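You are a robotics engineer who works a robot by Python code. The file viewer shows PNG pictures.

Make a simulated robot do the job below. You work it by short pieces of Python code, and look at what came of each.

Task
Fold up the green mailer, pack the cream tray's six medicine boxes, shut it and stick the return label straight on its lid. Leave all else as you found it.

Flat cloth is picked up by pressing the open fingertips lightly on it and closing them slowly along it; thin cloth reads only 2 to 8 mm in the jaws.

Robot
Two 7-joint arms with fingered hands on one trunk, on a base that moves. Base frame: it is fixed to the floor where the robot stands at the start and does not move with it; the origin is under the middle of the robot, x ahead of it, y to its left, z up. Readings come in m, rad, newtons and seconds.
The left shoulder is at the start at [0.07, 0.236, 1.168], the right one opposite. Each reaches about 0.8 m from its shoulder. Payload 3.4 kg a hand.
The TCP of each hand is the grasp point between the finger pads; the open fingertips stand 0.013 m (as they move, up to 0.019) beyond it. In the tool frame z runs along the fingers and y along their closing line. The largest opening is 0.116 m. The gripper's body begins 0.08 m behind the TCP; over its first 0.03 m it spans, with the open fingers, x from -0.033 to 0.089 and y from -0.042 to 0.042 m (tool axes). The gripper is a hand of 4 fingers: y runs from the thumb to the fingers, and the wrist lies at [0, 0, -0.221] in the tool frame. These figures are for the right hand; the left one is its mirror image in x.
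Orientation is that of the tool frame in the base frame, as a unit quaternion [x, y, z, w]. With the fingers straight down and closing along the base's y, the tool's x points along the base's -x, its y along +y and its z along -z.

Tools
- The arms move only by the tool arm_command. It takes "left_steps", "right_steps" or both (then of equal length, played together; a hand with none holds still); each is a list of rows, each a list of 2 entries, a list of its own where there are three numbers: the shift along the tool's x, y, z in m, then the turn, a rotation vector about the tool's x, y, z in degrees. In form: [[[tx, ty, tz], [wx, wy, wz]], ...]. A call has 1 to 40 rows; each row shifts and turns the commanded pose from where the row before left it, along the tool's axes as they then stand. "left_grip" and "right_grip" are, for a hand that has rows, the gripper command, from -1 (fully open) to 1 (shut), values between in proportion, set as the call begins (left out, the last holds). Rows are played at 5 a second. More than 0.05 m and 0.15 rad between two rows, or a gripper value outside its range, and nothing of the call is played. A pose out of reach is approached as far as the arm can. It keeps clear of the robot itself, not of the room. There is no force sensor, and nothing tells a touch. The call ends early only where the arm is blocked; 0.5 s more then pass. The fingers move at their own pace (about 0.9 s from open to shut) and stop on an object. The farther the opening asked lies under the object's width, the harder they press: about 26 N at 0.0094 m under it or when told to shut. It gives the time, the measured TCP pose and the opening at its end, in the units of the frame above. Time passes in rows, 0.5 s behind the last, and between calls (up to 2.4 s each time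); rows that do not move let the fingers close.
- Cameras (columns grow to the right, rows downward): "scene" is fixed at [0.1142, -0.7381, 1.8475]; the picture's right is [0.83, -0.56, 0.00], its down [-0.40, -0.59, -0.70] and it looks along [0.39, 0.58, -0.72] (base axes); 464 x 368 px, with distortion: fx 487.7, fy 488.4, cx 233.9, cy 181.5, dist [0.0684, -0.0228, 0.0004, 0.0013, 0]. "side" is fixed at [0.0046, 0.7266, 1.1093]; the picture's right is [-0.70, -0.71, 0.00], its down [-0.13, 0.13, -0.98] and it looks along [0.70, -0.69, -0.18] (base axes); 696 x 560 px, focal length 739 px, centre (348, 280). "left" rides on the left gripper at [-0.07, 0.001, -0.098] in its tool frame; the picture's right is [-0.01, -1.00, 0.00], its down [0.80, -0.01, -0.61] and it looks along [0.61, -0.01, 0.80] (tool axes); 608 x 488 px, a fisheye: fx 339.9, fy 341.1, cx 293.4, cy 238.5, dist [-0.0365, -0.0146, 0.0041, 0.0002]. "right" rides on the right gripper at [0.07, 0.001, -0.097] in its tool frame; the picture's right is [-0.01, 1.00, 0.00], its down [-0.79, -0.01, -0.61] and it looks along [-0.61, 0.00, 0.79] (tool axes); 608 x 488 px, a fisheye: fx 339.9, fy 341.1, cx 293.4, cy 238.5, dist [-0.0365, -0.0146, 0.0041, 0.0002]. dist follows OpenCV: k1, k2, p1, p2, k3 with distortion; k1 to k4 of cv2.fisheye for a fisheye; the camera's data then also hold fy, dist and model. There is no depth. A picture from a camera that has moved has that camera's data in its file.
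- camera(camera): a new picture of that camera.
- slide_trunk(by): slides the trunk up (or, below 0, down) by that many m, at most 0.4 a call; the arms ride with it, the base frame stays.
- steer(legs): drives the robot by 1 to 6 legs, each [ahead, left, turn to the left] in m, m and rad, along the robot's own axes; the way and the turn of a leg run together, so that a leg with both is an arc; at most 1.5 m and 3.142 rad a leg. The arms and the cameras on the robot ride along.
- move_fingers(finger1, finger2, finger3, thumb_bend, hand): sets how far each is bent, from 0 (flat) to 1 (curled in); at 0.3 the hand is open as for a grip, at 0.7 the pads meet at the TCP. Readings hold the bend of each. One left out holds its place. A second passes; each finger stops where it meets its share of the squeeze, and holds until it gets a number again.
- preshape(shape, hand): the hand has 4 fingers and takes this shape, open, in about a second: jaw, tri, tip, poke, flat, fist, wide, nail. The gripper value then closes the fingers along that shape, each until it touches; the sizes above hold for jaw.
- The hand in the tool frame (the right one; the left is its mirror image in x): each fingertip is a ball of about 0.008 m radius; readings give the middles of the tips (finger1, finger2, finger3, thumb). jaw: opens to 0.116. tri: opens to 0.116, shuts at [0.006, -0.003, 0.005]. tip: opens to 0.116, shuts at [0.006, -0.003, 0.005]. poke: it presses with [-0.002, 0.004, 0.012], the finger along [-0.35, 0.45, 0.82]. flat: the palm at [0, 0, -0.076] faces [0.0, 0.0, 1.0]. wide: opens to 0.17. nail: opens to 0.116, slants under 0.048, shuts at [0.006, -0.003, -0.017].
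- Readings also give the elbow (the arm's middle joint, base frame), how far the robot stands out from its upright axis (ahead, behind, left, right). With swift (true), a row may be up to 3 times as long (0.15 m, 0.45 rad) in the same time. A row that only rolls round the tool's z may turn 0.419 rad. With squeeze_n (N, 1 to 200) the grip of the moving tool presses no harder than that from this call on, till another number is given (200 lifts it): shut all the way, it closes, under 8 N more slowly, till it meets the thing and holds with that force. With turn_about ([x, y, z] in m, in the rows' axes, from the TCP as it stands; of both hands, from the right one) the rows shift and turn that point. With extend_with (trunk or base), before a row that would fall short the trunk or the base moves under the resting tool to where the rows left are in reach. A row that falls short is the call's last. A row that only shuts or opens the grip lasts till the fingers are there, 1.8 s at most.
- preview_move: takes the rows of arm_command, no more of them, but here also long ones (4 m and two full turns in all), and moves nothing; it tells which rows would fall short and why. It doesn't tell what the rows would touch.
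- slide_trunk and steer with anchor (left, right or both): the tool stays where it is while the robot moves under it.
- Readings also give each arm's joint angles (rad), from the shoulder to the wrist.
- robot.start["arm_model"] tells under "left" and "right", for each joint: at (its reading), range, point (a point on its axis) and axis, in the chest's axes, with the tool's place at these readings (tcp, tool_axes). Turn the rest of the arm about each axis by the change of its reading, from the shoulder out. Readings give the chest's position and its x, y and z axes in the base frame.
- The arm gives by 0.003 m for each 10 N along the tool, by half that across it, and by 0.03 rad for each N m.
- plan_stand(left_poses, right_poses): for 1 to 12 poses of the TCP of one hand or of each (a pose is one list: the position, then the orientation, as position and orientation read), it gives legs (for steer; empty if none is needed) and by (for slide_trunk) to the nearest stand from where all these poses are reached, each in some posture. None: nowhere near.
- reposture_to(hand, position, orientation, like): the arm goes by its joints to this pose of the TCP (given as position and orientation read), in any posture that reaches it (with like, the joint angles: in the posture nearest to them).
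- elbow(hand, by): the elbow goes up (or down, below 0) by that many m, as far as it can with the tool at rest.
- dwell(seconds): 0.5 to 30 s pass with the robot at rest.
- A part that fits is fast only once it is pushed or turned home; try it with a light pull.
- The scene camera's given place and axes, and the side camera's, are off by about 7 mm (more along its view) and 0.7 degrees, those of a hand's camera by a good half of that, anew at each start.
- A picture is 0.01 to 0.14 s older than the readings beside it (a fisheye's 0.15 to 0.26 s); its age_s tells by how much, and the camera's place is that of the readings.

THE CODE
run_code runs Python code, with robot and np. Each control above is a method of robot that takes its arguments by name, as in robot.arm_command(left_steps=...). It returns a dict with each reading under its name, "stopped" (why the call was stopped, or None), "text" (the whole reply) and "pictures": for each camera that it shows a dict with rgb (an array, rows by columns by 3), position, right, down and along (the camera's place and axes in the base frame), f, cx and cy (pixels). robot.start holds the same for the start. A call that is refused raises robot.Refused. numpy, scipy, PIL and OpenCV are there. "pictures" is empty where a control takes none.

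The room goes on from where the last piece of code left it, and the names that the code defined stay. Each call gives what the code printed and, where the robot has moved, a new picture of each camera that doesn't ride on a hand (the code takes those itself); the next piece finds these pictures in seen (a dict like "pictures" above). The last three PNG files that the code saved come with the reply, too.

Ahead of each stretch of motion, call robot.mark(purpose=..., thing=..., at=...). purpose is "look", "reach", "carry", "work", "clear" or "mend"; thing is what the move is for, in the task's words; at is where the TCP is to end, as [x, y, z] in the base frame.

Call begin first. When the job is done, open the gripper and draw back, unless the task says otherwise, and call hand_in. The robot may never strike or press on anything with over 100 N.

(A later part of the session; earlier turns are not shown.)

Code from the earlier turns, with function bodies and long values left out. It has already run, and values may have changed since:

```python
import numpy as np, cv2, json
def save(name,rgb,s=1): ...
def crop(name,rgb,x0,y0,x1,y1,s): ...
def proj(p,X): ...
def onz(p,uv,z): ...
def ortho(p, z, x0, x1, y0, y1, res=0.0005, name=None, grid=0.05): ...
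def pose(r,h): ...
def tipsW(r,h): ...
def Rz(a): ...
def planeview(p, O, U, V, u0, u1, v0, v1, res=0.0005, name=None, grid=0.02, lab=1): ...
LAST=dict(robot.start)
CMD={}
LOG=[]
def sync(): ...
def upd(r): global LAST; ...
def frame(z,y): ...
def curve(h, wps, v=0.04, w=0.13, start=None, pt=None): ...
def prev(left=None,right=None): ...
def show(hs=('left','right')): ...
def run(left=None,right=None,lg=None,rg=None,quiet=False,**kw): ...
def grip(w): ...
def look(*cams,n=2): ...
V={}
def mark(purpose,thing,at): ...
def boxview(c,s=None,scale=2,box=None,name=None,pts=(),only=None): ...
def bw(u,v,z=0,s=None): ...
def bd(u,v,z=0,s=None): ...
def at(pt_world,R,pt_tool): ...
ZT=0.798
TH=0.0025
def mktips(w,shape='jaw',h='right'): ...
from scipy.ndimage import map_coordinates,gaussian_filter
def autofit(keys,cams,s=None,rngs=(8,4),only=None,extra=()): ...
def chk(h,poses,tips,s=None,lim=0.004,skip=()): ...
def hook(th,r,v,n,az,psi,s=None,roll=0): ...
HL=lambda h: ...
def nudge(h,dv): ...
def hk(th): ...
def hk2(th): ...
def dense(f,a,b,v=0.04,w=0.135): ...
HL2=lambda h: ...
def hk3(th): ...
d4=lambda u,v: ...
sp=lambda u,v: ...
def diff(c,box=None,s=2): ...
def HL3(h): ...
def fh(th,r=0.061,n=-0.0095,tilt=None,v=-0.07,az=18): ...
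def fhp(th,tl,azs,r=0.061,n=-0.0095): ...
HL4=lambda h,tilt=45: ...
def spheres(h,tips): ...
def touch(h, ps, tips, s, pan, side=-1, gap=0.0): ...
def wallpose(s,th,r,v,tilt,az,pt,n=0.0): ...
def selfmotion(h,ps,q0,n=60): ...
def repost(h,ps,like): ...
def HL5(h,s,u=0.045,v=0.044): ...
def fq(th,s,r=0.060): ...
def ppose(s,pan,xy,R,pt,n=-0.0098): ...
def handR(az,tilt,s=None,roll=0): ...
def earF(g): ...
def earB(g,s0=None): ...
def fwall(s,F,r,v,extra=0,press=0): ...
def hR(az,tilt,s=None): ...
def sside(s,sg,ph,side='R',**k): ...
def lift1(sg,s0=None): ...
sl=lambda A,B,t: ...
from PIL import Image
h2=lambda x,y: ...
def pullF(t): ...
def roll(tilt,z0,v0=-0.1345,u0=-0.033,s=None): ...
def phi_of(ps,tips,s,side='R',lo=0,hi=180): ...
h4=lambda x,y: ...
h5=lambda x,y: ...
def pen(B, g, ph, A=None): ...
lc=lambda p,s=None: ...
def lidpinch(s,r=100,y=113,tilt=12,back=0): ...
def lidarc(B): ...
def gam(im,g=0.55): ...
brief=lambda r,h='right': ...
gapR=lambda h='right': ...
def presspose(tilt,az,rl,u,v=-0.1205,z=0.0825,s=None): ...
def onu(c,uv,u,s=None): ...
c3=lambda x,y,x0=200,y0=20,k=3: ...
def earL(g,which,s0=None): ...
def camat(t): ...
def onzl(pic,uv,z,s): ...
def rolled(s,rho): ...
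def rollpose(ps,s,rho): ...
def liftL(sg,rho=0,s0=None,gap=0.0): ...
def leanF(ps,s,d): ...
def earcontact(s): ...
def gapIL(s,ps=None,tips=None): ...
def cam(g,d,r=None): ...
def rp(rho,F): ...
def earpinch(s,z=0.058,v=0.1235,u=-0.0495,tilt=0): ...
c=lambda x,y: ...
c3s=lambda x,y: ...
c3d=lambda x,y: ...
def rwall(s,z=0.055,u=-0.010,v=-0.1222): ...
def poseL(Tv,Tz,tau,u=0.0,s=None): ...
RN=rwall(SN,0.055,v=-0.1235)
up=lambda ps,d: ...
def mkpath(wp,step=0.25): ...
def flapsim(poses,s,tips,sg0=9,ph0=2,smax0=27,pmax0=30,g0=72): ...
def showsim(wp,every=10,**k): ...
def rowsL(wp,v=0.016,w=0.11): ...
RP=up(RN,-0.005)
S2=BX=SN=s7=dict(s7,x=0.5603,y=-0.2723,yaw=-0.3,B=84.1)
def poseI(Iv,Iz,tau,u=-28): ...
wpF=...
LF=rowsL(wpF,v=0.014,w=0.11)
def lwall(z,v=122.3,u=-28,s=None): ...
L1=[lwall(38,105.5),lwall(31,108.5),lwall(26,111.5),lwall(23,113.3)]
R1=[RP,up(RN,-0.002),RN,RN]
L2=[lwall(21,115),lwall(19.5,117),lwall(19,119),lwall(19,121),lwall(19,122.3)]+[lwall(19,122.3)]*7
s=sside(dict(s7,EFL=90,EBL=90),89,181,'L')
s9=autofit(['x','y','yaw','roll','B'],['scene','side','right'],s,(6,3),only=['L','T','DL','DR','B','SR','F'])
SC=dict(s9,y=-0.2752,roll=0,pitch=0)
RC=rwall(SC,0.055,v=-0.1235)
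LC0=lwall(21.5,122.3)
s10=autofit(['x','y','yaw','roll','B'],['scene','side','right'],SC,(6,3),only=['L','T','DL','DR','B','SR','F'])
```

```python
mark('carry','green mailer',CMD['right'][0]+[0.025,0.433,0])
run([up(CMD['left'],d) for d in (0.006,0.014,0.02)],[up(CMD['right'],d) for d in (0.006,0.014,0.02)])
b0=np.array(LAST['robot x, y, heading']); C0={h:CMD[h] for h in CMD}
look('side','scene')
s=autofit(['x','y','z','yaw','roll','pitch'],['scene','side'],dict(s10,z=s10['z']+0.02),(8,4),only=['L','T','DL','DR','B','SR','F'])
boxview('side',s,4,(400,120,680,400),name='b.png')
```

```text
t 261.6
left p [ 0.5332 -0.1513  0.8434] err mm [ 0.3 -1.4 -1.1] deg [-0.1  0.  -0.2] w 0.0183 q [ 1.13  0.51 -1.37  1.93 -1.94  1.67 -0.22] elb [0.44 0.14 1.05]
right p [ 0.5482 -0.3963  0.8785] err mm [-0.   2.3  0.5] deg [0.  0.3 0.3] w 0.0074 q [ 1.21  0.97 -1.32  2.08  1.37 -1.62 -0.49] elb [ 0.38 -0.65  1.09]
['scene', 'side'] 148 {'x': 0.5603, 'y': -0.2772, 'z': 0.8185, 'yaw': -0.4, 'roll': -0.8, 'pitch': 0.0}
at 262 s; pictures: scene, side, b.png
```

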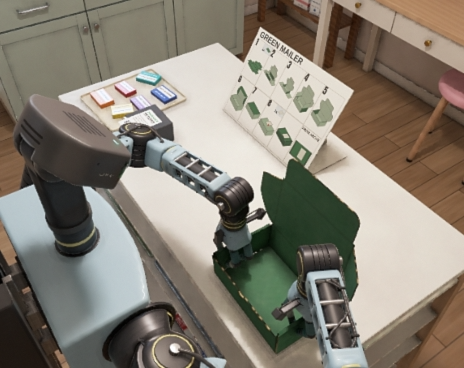

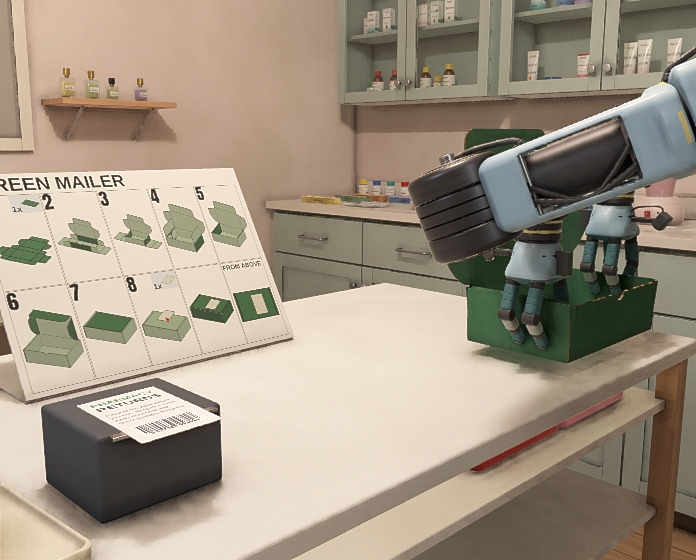

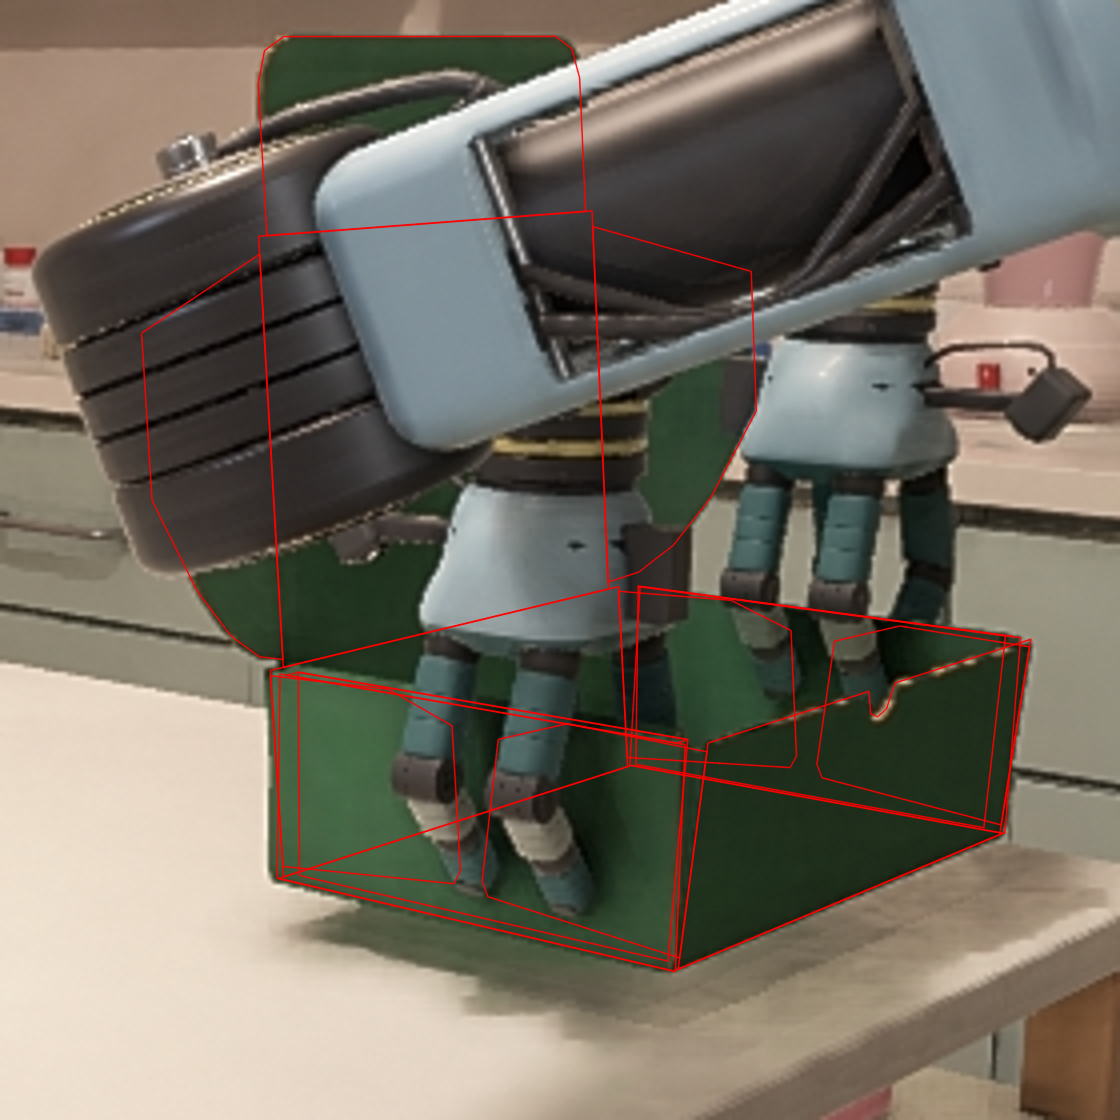

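```python
r=upd(robot.steer(legs=[[0.036,0.425,-0.003]]))
print(r['stopped'],r['t'],LAST['robot x, y, heading'],LAST['chest position'])
sync(); show()
b1=np.array(LAST['robot x, y, heading']); Q=Rz(np.degrees(b1[2]-b0[2]))
for h in CMD: print(h,np.round((Q@(C0[h][0]-[b0[0],b0[1],0])+[b1[0],b1[1],0]-CMD[h][0])*1000,1))
look()
pc=Q@(np.array([s['x'],s['y'],0])-[b0[0],b0[1],0])+[b1[0],b1[1],0]
s11=autofit(['x','y','z','yaw','roll','pitch'],['scene','side','right'],dict(s,x=pc[0],y=pc[1],yaw=s['yaw']+np.degrees(b1[2]-b0[2])),(8,4),only=['L','T','DL','DR','B','SR','F'])
boxview('side',s11,1.5,name='b.png'); boxview('scene',s11,2,name='a.png')
```

```text
None 264.6 [0.1731, 0.2174, -0.0] [0.1793, 0.22, 1.1478]
left p [0.5703 0.2744 0.8442] err mm [ 0.6 -1.  -0.5] deg [-0.2  0.   0.2] w 0.0183 q [ 1.13  0.51 -1.37  1.92 -1.94  1.68 -0.22] elb [0.48 0.57 1.05]
right p [0.5841 0.0281 0.8779] err mm [-0.1  1.4 -0. ] deg [-0.   0.1  0. ] w 0.0076 q [ 1.21  0.97 -1.32  2.08  1.36 -1.62 -0.48] elb [ 0.41 -0.22  1.09]
left [ 3.4 -1.8 -0.2]
right [ 3.4 -1.9  0.1]
['scene', 'side', 'right'] 174 {'x': 0.5948, 'y': 0.1493, 'z': 0.8163, 'yaw': -1.0, 'roll': -0.2, 'pitch': 2.2}
at 265 s; pictures: scene, side, b.png, a.png
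```

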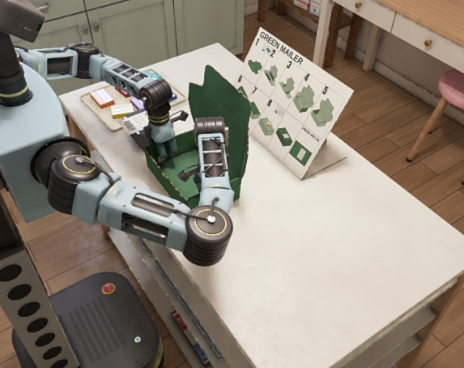

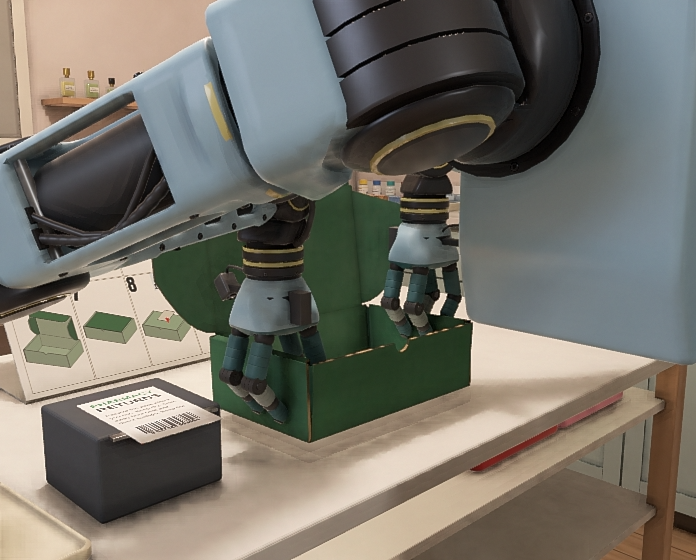

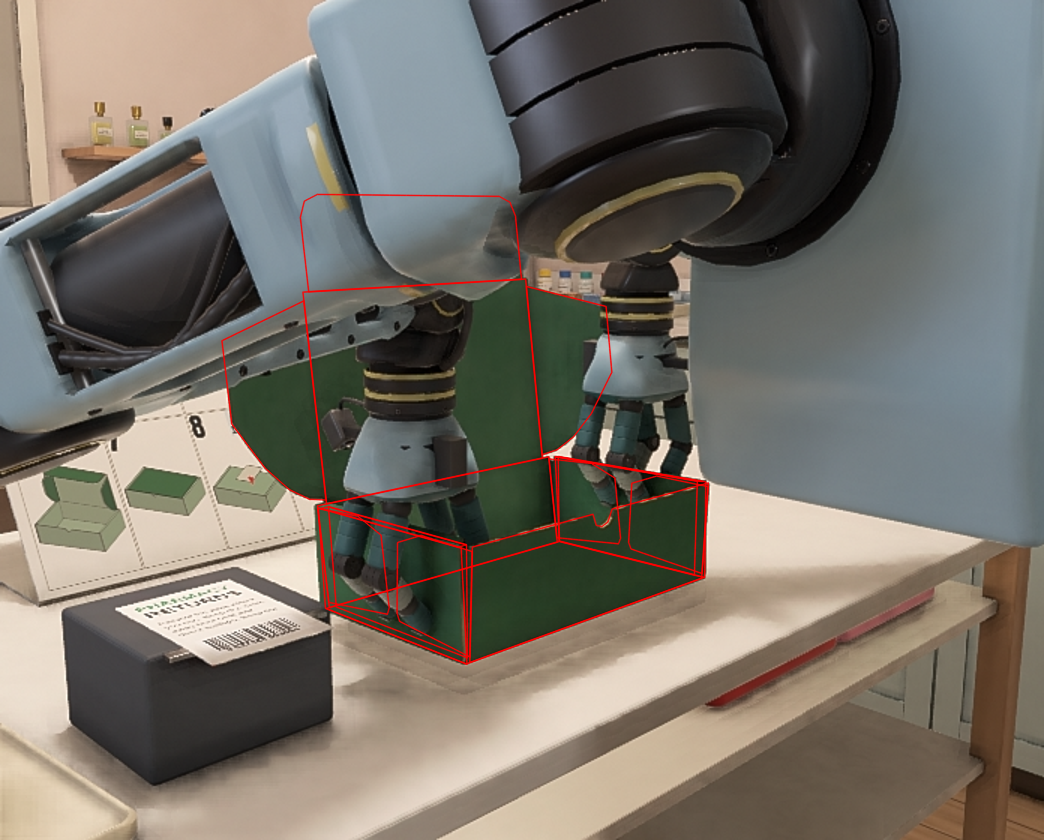

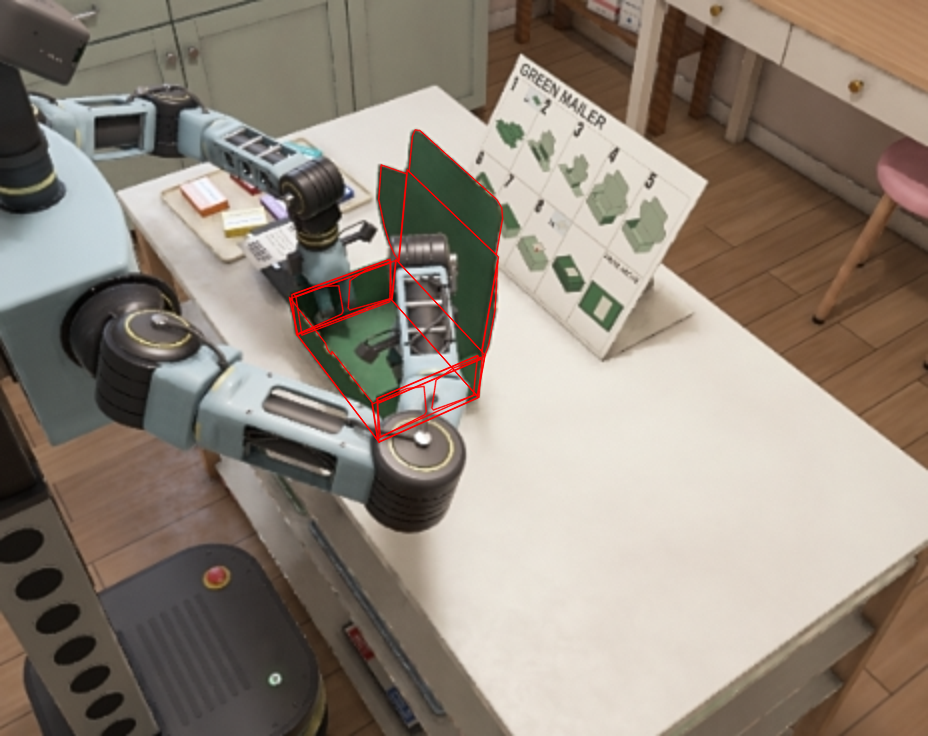

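```python
sh=lambda ps,d:(ps[0]+np.array(d),ps[1])
Ld=[sh(CMD['left'],d) for d in ([-0.006,0.002,-0.008],[-0.009,0.003,-0.015],[-0.010,0.003,-0.0195])]
Rd=[sh(CMD['right'],d) for d in ([-0.006,0.002,-0.008],[-0.009,0.003,-0.015],[-0.010,0.003,-0.0195])]
mark('carry','green mailer',Rd[-1][0])
run(Ld,Rd,quiet=True)
SP=dict(s11,x=s11['x']-0.009,y=s11['y']+0.003,z=ZT+TH/2,roll=0,pitch=0,yaw=-0.5)
Lu=[Ld[-1],Ld[-1],up(Ld[-1],0.025),lwall(78,123,-16,SP),lwall(97,125,-3,SP)]
Ru=[Rd[-1],Rd[-1],up(Rd[-1],0.012),rwall(SP,0.083,-0.006,-0.1235),rwall(SP,0.097,-0.002,-0.125)]
mark('clear','green mailer',Lu[-1][0])
run(Lu,Ru,lg=grip(0.03),rg=grip(0.03))
look()
s12=autofit(['x','y','yaw','B'],['scene','side','right','left'],SP,(8,4,3),only=['L','T','DL','DR','B','SR','F','SL'])
boxview('side',s12,3,(180,230,500,460),name='b.png'); save('a.png',gam(V['left']['rgb']),1.5); save('c.png',gam(V['right']['rgb']),1.5)
```

```text
t 268.8
left p [0.5847 0.278  0.9006] err mm [0.9 0.7 0.6] deg [ 0.1  0.1 -0.1] w 0.03 q [ 1.22  0.5  -1.29  1.91 -1.83  1.77 -0.24] elb [0.49 0.56 1.07]
right p [0.5823 0.0271 0.8998] err mm [-0.4 -0.2 -0.2] deg [ 0.   0.  -0.1] w 0.0308 q [ 1.23  0.97 -1.28  2.1   1.41 -1.67 -0.47] elb [ 0.42 -0.23  1.1 ]
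['scene', 'side', 'right', 'left'] 205 {'x': 0.5839, 'y': 0.154, 'yaw': -1.0, 'B': 83.8}
at 269 s; pictures: scene, side, b.png, a.png, c.png
```

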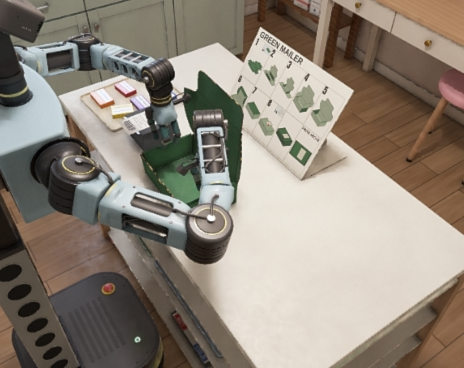

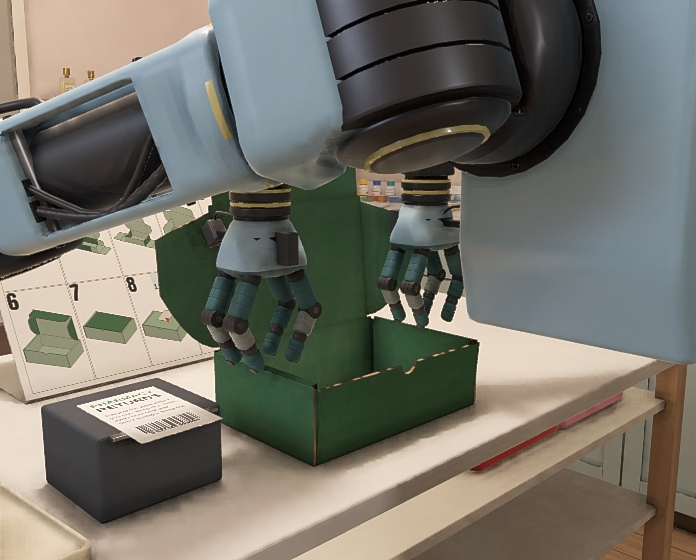

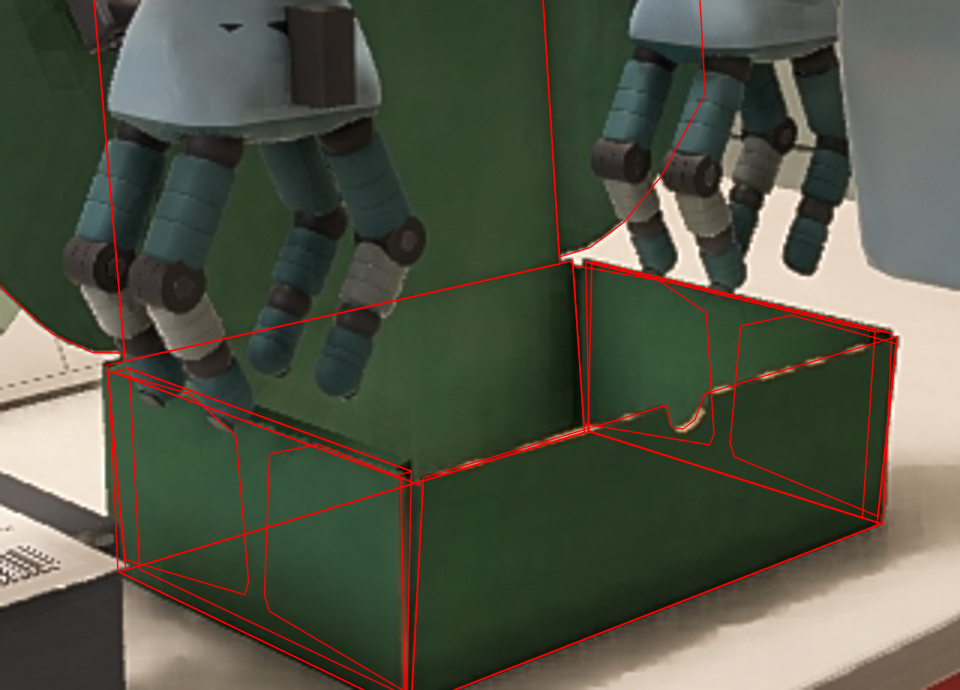

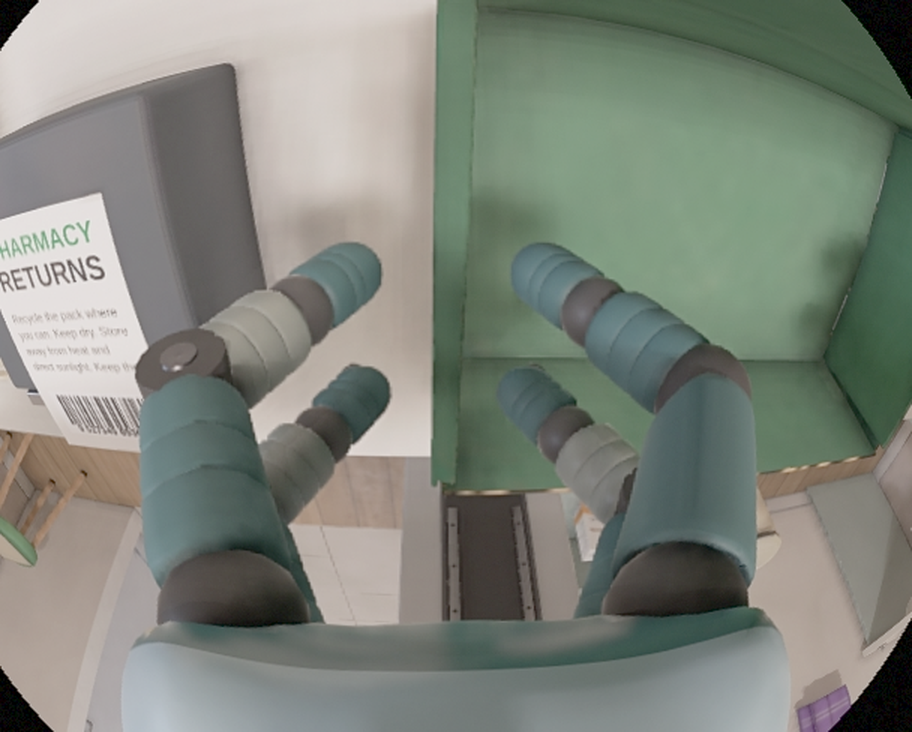

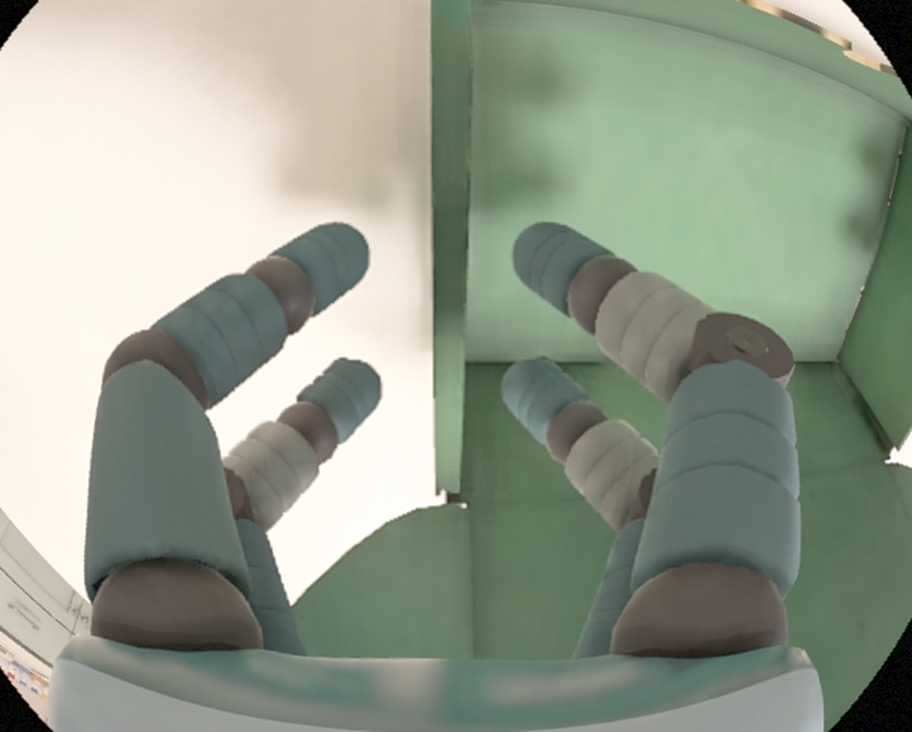

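```python
look('left','right','side',n=8)
ims=[]
for cam,m in (('right',1),('left',-1)):
    im=planeview(V[cam],bw(0,m*0.1183,0,s12),np.array([0,0,1.]),bd(m,0,0,s12)*-1,-0.02,0.09,-0.095,0.095,res=0.0002,grid=0.01)
    ims.append(gam(im))
Image.fromarray(np.vstack(ims)).save('a.png')
crop('b.png',gam(V['side']['rgb']),290,365,340,410,16)
crop('c.png',gam(V['side']['rgb']),450,320,490,360,16)
for cam in ('left','right'):
    m=1 if cam=='left' else -1
    p=V[cam]; out=[]
    for uv in ([(436,150),(473,150)] if cam=='left' else [(432,150),(469,150)]):
        out.append(lc(onz(p,c(*uv),ZT+0.080),s12))
    print(cam,out)
```

```text
Traceback (most recent call last):
  File "code161", line 13, in <module>
    out.append(lc(onz(p,c(*uv),ZT+0.080),s12))
               ~~^^^^^^^^^^^^^^^^^^^^^^^^^^^^
  File "code91", line 1, in <lambda>
    pm,Rm=pose(LAST,'right'); lc=lambda p,s=None:np.round(Rz(-(s or S2)['yaw'])@(p-bw(0,0,0,s or S2))*1000,1)
                                                          ~~~~~~~~~~~~~~~~~~~~~^^~~~~~~~~~~~~~~~~~~~~
ValueError: matmul: Input operand 1 has a mismatch in its core dimension 0, with gufunc signature (n?,k),(k,m?)->(n?,m?) (size 1 is different from 3)
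at 269 s; pictures: a.png, b.png, c.png
```

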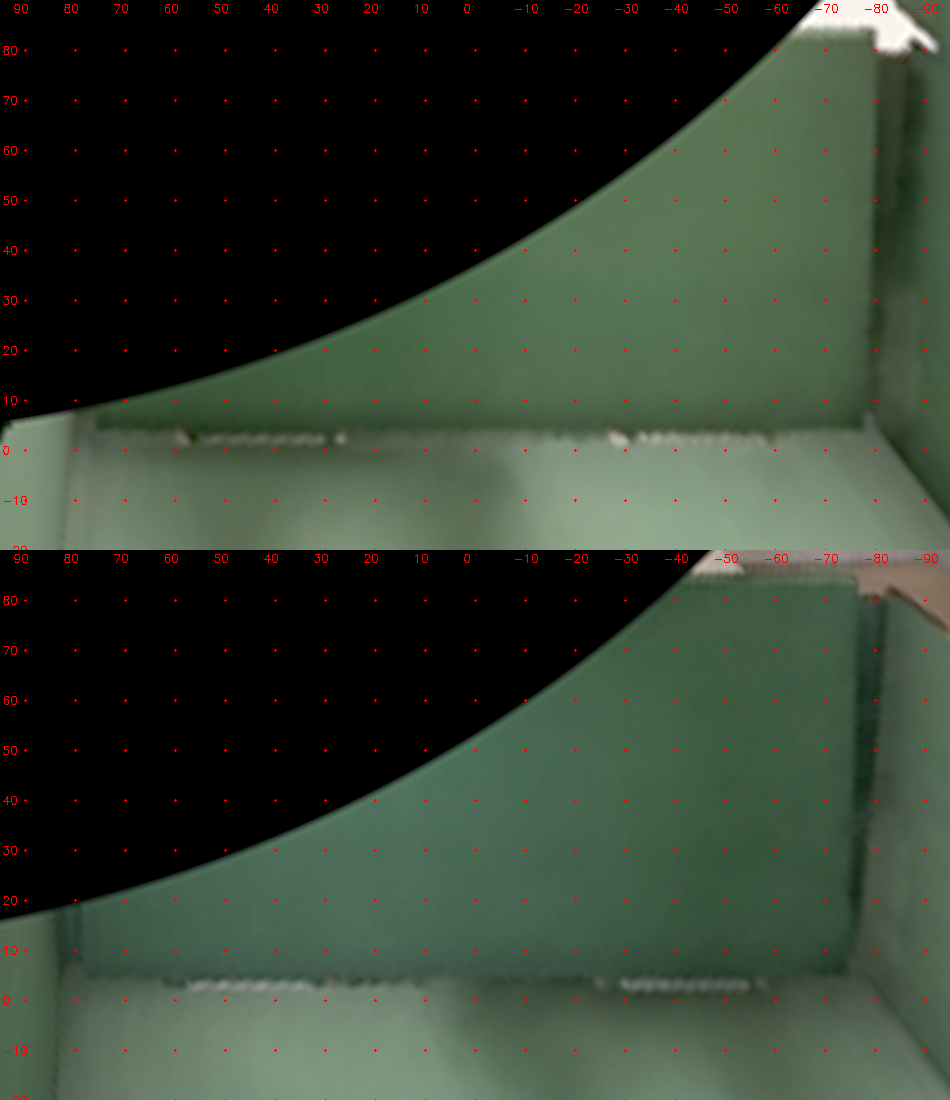

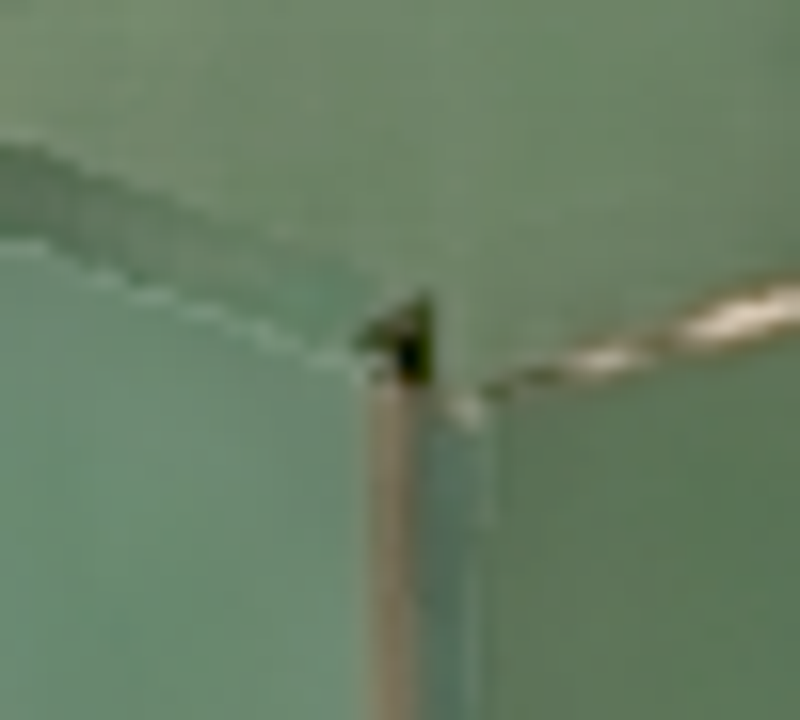

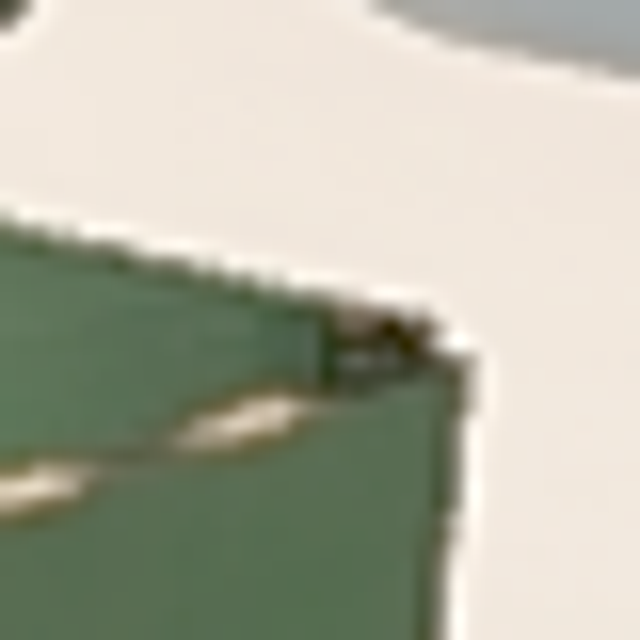

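```python
BX=S2=SN=s12
for cam in ('left','right'):
    m=1 if cam=='left' else -1
    p=V[cam]; out=[]
    for uv in ([(436,150),(473,150),(432,400),(461,400)] if cam=='left' else [(432,150),(469,150),(435,400),(464,400)]):
        out.append(lc(np.ravel(onz(p,c(*uv),ZT+0.081)),s12))
    print(cam,out, 'tcp',lc(pose(LAST,cam)[0],s12))
before={k:V[k] for k in V}
```

```text
left [array([ 41.5, 127.4,  81. ]), array([ 41.7, 118.5,  81. ]), array([-38.6, 127.3,  81. ]), array([-38.5, 118. ,  81. ])] tcp [ -1.5 123.9 102.6]
right [array([ -37.5, -129.7,   81. ]), array([ -37.6, -121.3,   81. ]), array([  37.8, -129.1,   81. ]), array([  37.7, -120.3,   81. ])] tcp [   0.7 -127.   101.8]
at 269 s; pictures: none, as the robot has not moved
```

```python
Lp=lambda z:lwall(z,126.5,0,s12); Rp=lambda z:rwall(s12,z/1000,0.0,-0.1288)
mark('work','green mailer wall tops',Lp(82)[0])
run([Lp(96)]*4+[Lp(92),Lp(88),Lp(84),Lp(81.5)],[Rp(96)]*4+[Rp(92),Rp(88),Rp(84),Rp(81.5)],lg=1,rg=1)
for h in ('left','right'): print(h,[lc(p,s12) for p in tipsW(LAST,h)])
look('left','right','side',n=8)
ims=[]
for cam,m in (('right',1),('left',-1)):
    im=planeview(V[cam],bw(0,m*0.1183,0,s12),np.array([0,0,1.]),bd(m,0,0,s12)*-1,-0.02,0.09,-0.095,0.095,res=0.0002,grid=0.01)
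    ims.append(gam(im))
Image.fromarray(np.vstack(ims)).save('a.png')
A=np.hstack([gam(before['side']['rgb'])[365:410,290:330],gam(V['side']['rgb'])[365:410,290:330]]); save('b.png',A,12)
A=np.hstack([gam(before['side']['rgb'])[320:360,450:490],gam(V['side']['rgb'])[320:360,450:490]]); save('c.png',A,12)
```

```text
t 271.0
left p [0.5861 0.2787 0.8914] err mm [-0.1 -1.8  6.9] deg [-0.5 -0.7 -0.2] w 0.0 q [ 1.21  0.51 -1.3   1.9  -1.85  1.74 -0.26] elb [0.48 0.57 1.07]
right p [0.5816 0.0274 0.8922] err mm [0.  2.1 7.7] deg [ 0.3 -0.   0.1] w 0.0 q [ 1.21  0.97 -1.29  2.09  1.39 -1.64 -0.48] elb [ 0.41 -0.23  1.1 ]
left [array([ 18.8, 130. ,  88.5]), array([-19.2, 128.6,  89.8]), array([-18.9, 119. ,  90.7]), array([ 19.3, 121. ,  91. ])]
right [array([ -19.7, -119.8,   89.7]), array([  19. , -119.4,   91. ]), array([  19.2, -129.5,   90.3]), array([ -18.9, -130.3,   90.2])]
at 271 s; pictures: scene, side, a.png, b.png, c.png
```

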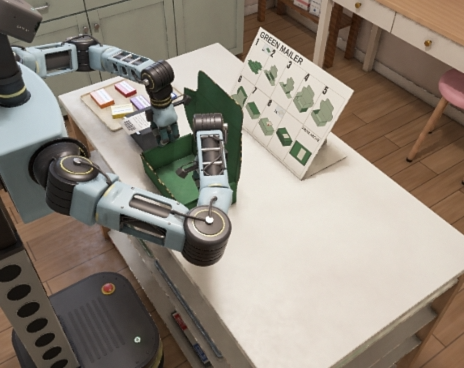

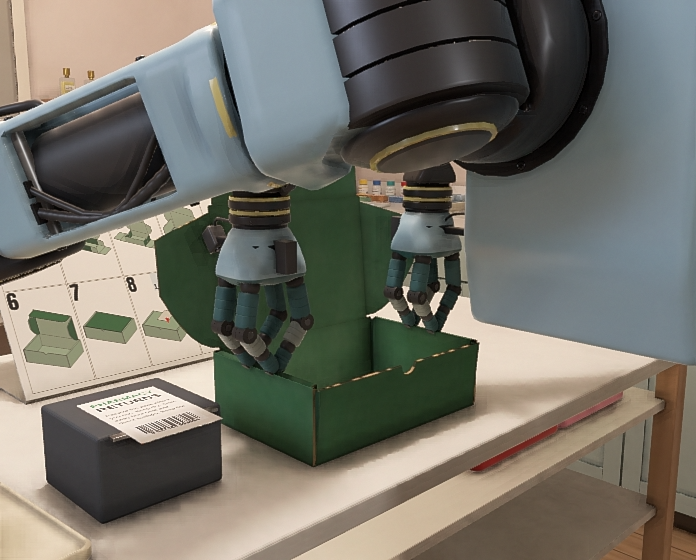

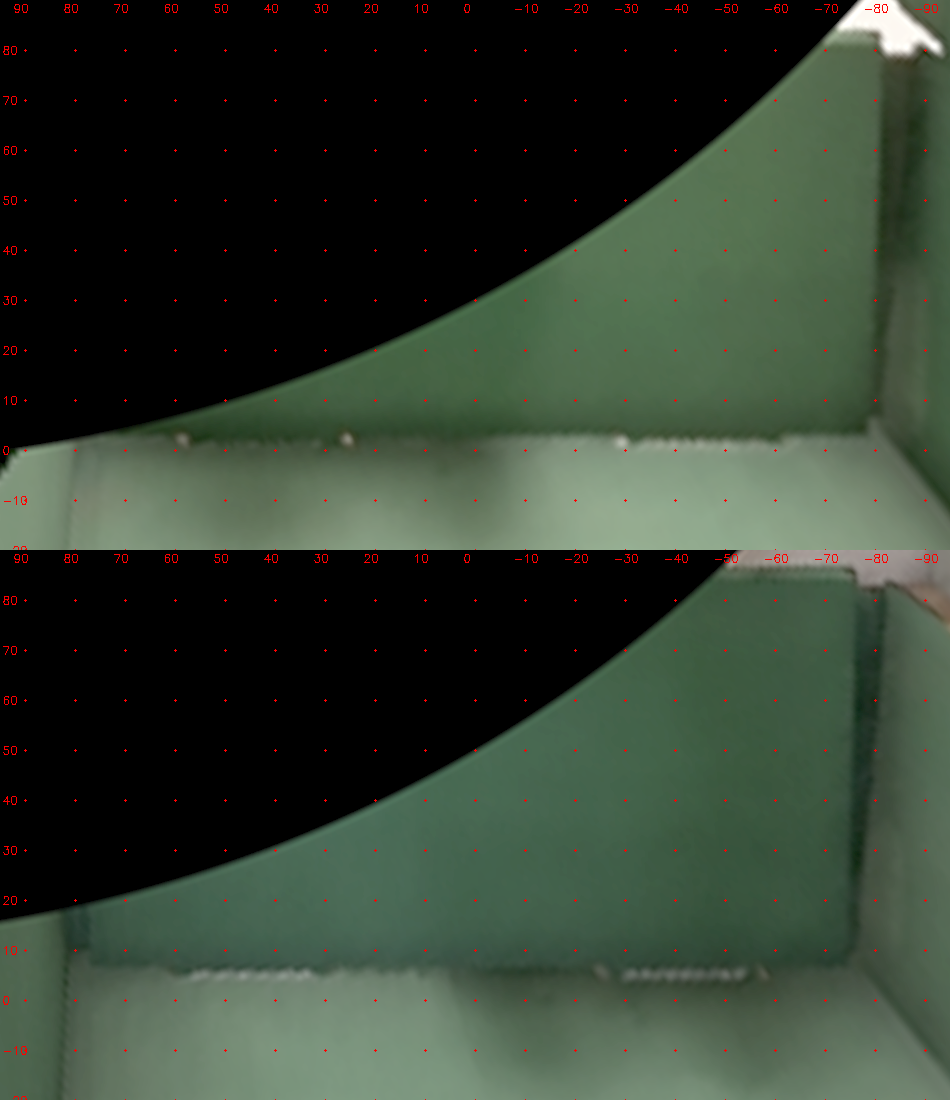

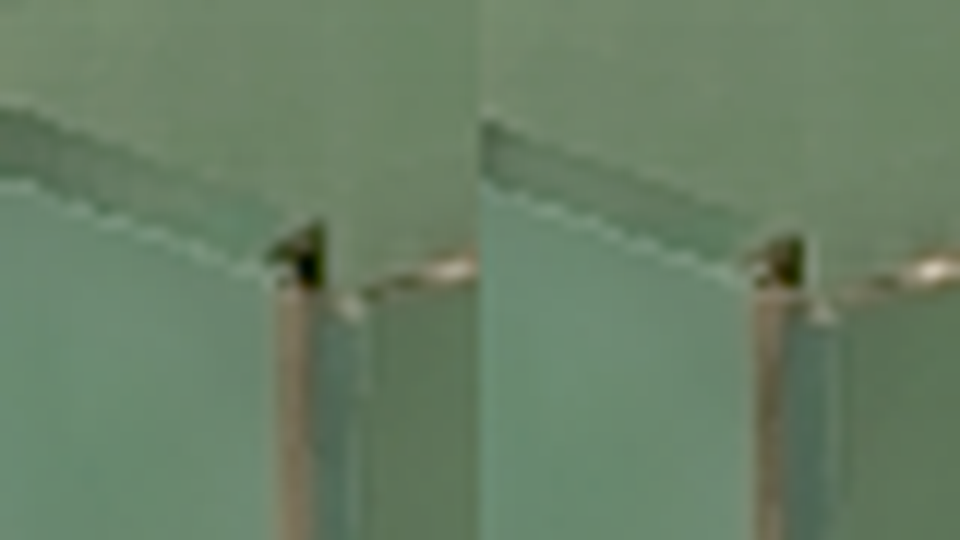

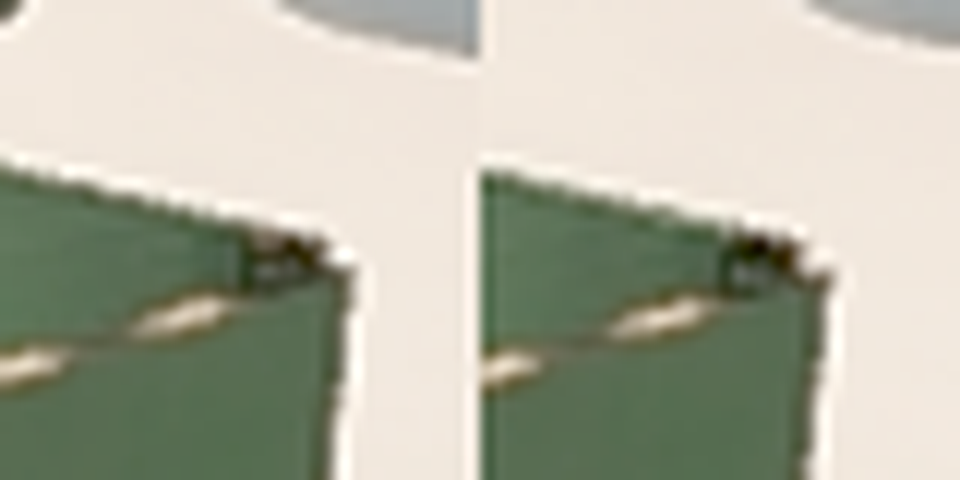

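```python
print([i for i,l in enumerate(LOG) if 'click' in l.get('text','').lower()],len(LOG))
print(LAST['text'])
print(robot.start['text'][:1500])
def tabview(cam,m,V_=None):
    p=(V_ or V)[cam]; uv=proj(p,np.array([bw(-0.08,m*0.1183,0.002,s12),bw(0.08,m*0.1183,0.002,s12)])); print(uv)
    x0,y0=np.floor(uv.min(0)-8).astype(int); x1,y1=np.ceil(uv.max(0)+8).astype(int); x1=min(x1,608)
    im=Image.fromarray(gam(p['rgb'][y0:y1,x0:x1])); return np.array(im.resize((im.width*6,im.height*6),Image.BICUBIC))
ims=[tabview('right',1,before),tabview('right',1),tabview('left',-1,before),tabview('left',-1)]
H=max(i.shape[0] for i in ims); Image.fromarray(np.hstack([np.pad(i,((0,H-i.shape[0]),(0,6),(0,0))) for i in ims])).save('a.png')
```

```text
[] 113
t: 271.0
left_position: [0.5861, 0.2787, 0.8914]
left_orientation: [0.011, 1.0, -0.004, 0.006]
left_width: 0.0
left_shape: jaw
left_bend: [0.71, 0.72, 0.71, 0.73]
left_fingertips: [[-0.0188, 0.0054, 0.0051], [0.0192, 0.0039, 0.0033], [0.0188, -0.0057, 0.0025], [-0.0194, -0.0036, 0.0027]]
left_joint angles: [1.208, 0.508, -1.3, 1.902, -1.852, 1.74, -0.265]
left_elbow: [0.4843, 0.5655, 1.0661]
right_position: [0.5816, 0.0274, 0.8922]
right_orientation: [0.008, 1.0, 0.003, 0.0]
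right_width: 0.0
right_shape: jaw
right_bend: [0.71, 0.71, 0.72, 0.7]
right_fingertips: [[0.0197, 0.0069, 0.0045], [-0.019, 0.0072, 0.0032], [-0.0192, -0.0029, 0.0039], [0.0189, -0.0036, 0.004]]
right_joint angles: [1.211, 0.972, -1.29, 2.087, 1.391, -1.644, -0.478]
right_elbow: [0.4114, -0.2268, 1.0956]
left joints allow a turn about the tool's z of: [2.793, -3.316]
right joints allow a turn about the tool's z of: [3.491, -2.443]
trunk travel left (down, up): [-0.655, 0.285]
robot x, y, heading: [0.1731, 0.2174, -0.0]
stands out: [0.504, 0.263, 0.409, 0.514]
chest position: [0.1766, 0.2199, 1.1486]
chest axes: [[1.0, -0.0034, 0.0008], [0.0034, 1.0, 0.0003], [-0.0008, -0.0003, 1.0]]
t: 0.0
left_position: [0.4746, 0.3461, 1.073]
left_orientation: [0.0, 1.0, 0.0, -0.001]
left_width: 0.1163
left_shape: jaw
left_bend: [0.3, 0.3, 0.3, 0.3]
left_fingertips: [[-0.019, 0.0658, 0.0051], [0.0195, 0.0658, 0.0051], [0.0194, -0.0665, 0.005], [-0.0192, -0.0657, 0.0046]]
left_joint angles: [1.464, 1.072, -1.038, 1.641, -1.595, 2.011, -1.019]
left_elbow: [0.221, 0.4649, 1.1662]
right_position: [0.4052, -0.0725, 1.0906]
right_orientation: [0.0, 1.0, 0.0, -0.001]
right_width: 0.1161
right_shape: jaw
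right_bend: [0.3, 0.3, 0.3, 0.3]
right_fingertips: [[0.0188, 0.0666, 0.0046], [-0.019, 0.0661, 0.0048], [-0.0194, -0.0656, 0.0052], [0.019, -0.066, 0.0051]]
right_joint angles: [1.573, 0.468, -1.114, 1.833, 1.698, -2.011, -0.176]
right_elbow: [0.325, -0.3385, 1.1839]
trunk travel left (down, up): [-0.675, 0.265]
robot x, y, heading: [0.0025, 0.0017, -0.002]
stands out: [0.572, 0.263, 0.536, 0.404]
chest position: [0.0037, 0.0014, 1.1683]
chest axes: [[1.0, 0.0, -0.0029], [0.0, 1.0, -0.0009], [0.0029, 0.0009, 1.0]]
[[602.9667  78.0044]
 [555.2103 238.6696]]
[[607.4732  79.0024]
 [558.8335 242.0353]]
[[544.3387 240.3772]
 [594.5314  84.4686]]
[[545.8798 243.1874]
 [594.5733  83.4801]]
at 271 s; pictures: a.png
```

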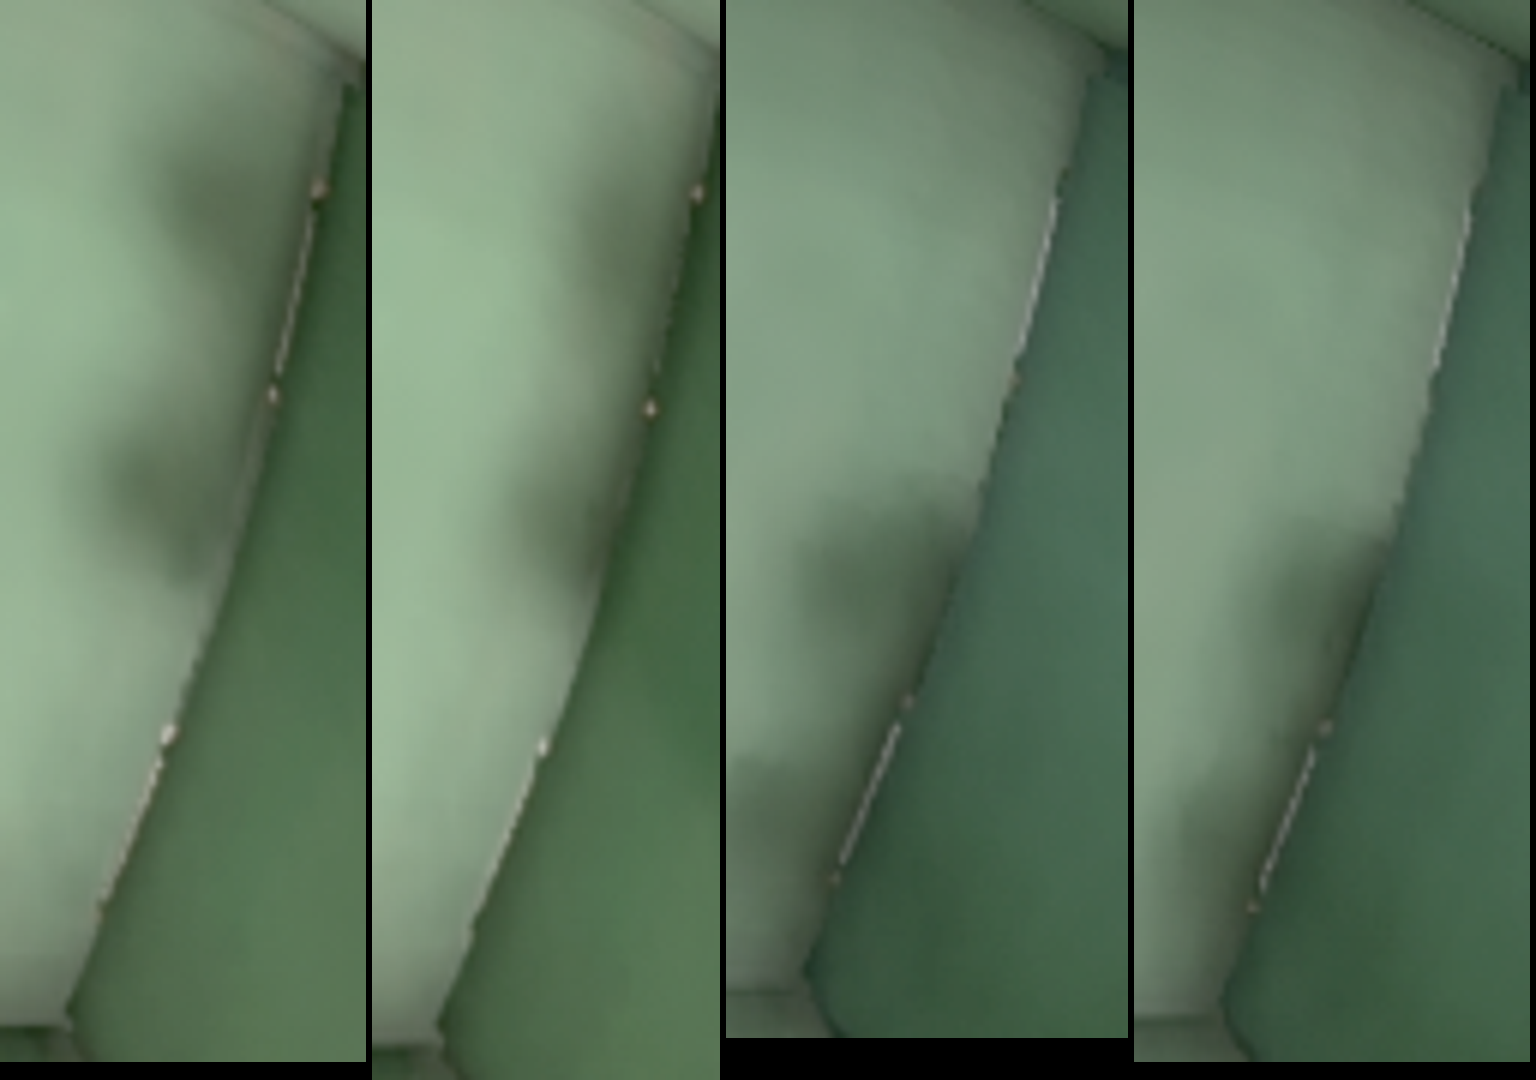

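```python
def edge_z(pic,A,B,rng=3,sign=None,n=25):
    # height offset of a near-horizontal edge relative to the model line A-B
    f=pic['rgb'].astype(float).mean(2); zs=np.arange(-rng,rng+0.01,0.1)
    prof=np.zeros(len(zs))
    for t in np.linspace(0,1,n):
        Pn=A+(B-A)*t; U=proj(pic,Pn+zs[:,None]*np.array([0,0,0.001])); prof+=map_coordinates(f,U[:,::-1].T,order=3)
    prof/=n; g=np.gradient(prof,zs); return zs,prof,g
for nm,VV in (('before',before),('pressed',V)):
    pic=VV['side']
    for lab,A,B in (('L inner',bw(-0.072,0.1185,0.082,s12),bw(-0.045,0.1185,0.082,s12)),('L outer',bw(-0.072,0.127,0.079,s12),bw(-0.045,0.127,0.079,s12)),
                    ('R inner',bw(-0.072,-0.1205,0.082,s12),bw(-0.045,-0.1205,0.082,s12)),('F top L',bw(-0.0875,0.11,0.080,s12),bw(-0.0875,0.07,0.080,s12)),('F top R',bw(-0.0875,-0.07,0.080,s12),bw(-0.0875,-0.10,0.080,s12)),
                    ('bottom L',bw(-0.07,0.1262,0.0,s12),bw(-0.02,0.1262,0.0,s12)),('bottom FR',bw(-0.0825,-0.07,0.0,s12),bw(-0.0825,-0.11,0.0,s12)),('bottom FL',bw(-0.0825,0.07,0.0,s12),bw(-0.0825,0.11,0.0,s12))):
        zs,pr,g=edge_z(pic,A,B,5); print(nm,lab,'max+ %.1f (%.1f)  max- %.1f (%.1f)'%(zs[g.argmax()],g.max(),zs[g.argmin()],g.min()))
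```

```text
before L inner max+ 0.5 (10.6)  max- -5.0 (-14.1)
before L outer max+ 0.7 (10.6)  max- 2.0 (-22.4)
before R inner max+ 0.4 (116.4)  max- 2.3 (-20.1)
before F top L max+ -1.3 (42.9)  max- 0.4 (-44.1)
before F top R max+ -1.3 (48.1)  max- 0.6 (-49.0)
before bottom L max+ 2.5 (7.7)  max- 0.7 (-36.4)
before bottom FR max+ 4.0 (6.7)  max- 1.8 (-31.9)
before bottom FL max+ 3.4 (8.0)  max- 1.6 (-35.8)
pressed L inner max+ -0.7 (11.8)  max- -2.2 (-4.7)
pressed L outer max+ 0.2 (10.3)  max- 1.6 (-22.3)
pressed R inner max+ 0.2 (105.0)  max- 2.1 (-17.9)
pressed F top L max+ -1.4 (47.4)  max- 0.3 (-45.8)
pressed F top R max+ -1.4 (50.3)  max- 0.4 (-50.4)
pressed bottom L max+ 2.1 (7.9)  max- 0.2 (-40.1)
pressed bottom FR max+ 4.0 (6.4)  max- 1.6 (-31.2)
pressed bottom FL max+ 3.2 (7.4)  max- 1.4 (-34.5)
at 271 s; pictures: none, as the robot has not moved
```

```python
BX=S2=SN=SB=dict(s12,y=0.1533,SL=89,AL=82,IL=99,SR=88.5,AR=82,IR=100,EFL=90,EBL=90)
def topL(p,yaw):   # left hand straight down; yaw 0: camera toward +x, yaw 90: camera toward +y
    return (np.array(p,float),Rz(yaw)@frame(np.array([0,0,-1.]),np.array([0,1.,0])))
print(np.round(topL([0,0,0],0)[1],2),np.round(CMD['left'][1],2))
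HO=topL([0.546,0.682,0.925],90)
cl=CMD['left']; cr=CMD['right']
Lgo=[up(cl,0.022)]+curve('left',[topL([0.575,0.34,0.93],14),topL([0.556,0.55,0.935],62),HO],v=0.042,w=0.14,start=up(cl,0.022))
RWAIT=(np.array([0.55,-0.14,0.95]),cr[1])
Rgo=[up(cr,0.022)]+curve('right',[(cr[0]+[-0.01,-0.06,0.05],cr[1]),RWAIT],v=0.03,start=up(cr,0.022))
t70=mktips(0.07,'jaw','left')
chk('left',Lgo,t70,SB,0.01); chk('right',Rgo,mktips(0.04),SB,0.01); print(len(Lgo),len(Rgo))
if prev(Lgo,Rgo):
    mark('reach','medicine box (orange)',HO[0])
    run(Lgo[:1],Rgo[:1],quiet=True)
    run(Lgo[1:],Rgo[1:],lg=grip(0.072),rg=grip(0.04))
    look(n=4)
    save('a.png',V['left']['rgb'],2); ortho(V['left'],ZT+0.022,0.46,0.82,0.46,0.78,res=0.0004,name='b.png',grid=0.02)
    save('c.png',V['side']['rgb'],1.5)
```

```text
[[-1.  0.  0.]
 [ 0.  1.  0.]
 [ 0.  0. -1.]] [[-1.    0.02  0.  ]
 [ 0.02  1.    0.  ]
 [ 0.    0.   -1.  ]]
left 0 {'DL': ('cam', 8.5)}
13 7
every row is in reach
t 276.0
left p [0.5459 0.6821 0.9246] err mm [-0.1  0.1 -0.4] deg [-0.1 -0.2 -0.2] w 0.0719 q [ 1.1   1.71 -1.15  1.95 -1.53  1.5   0.26] elb [0.24 0.73 1.17]
right p [ 0.5488 -0.1401  0.9517] err mm [-1.2 -0.1  1.7] deg [0.  0.1 0. ] w 0.0394 q [ 1.22  1.53 -1.13  2.14  1.6  -1.65 -0.96] elb [ 0.28 -0.29  1.15]
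at 276 s; pictures: scene, side, a.png, b.png, c.png
```

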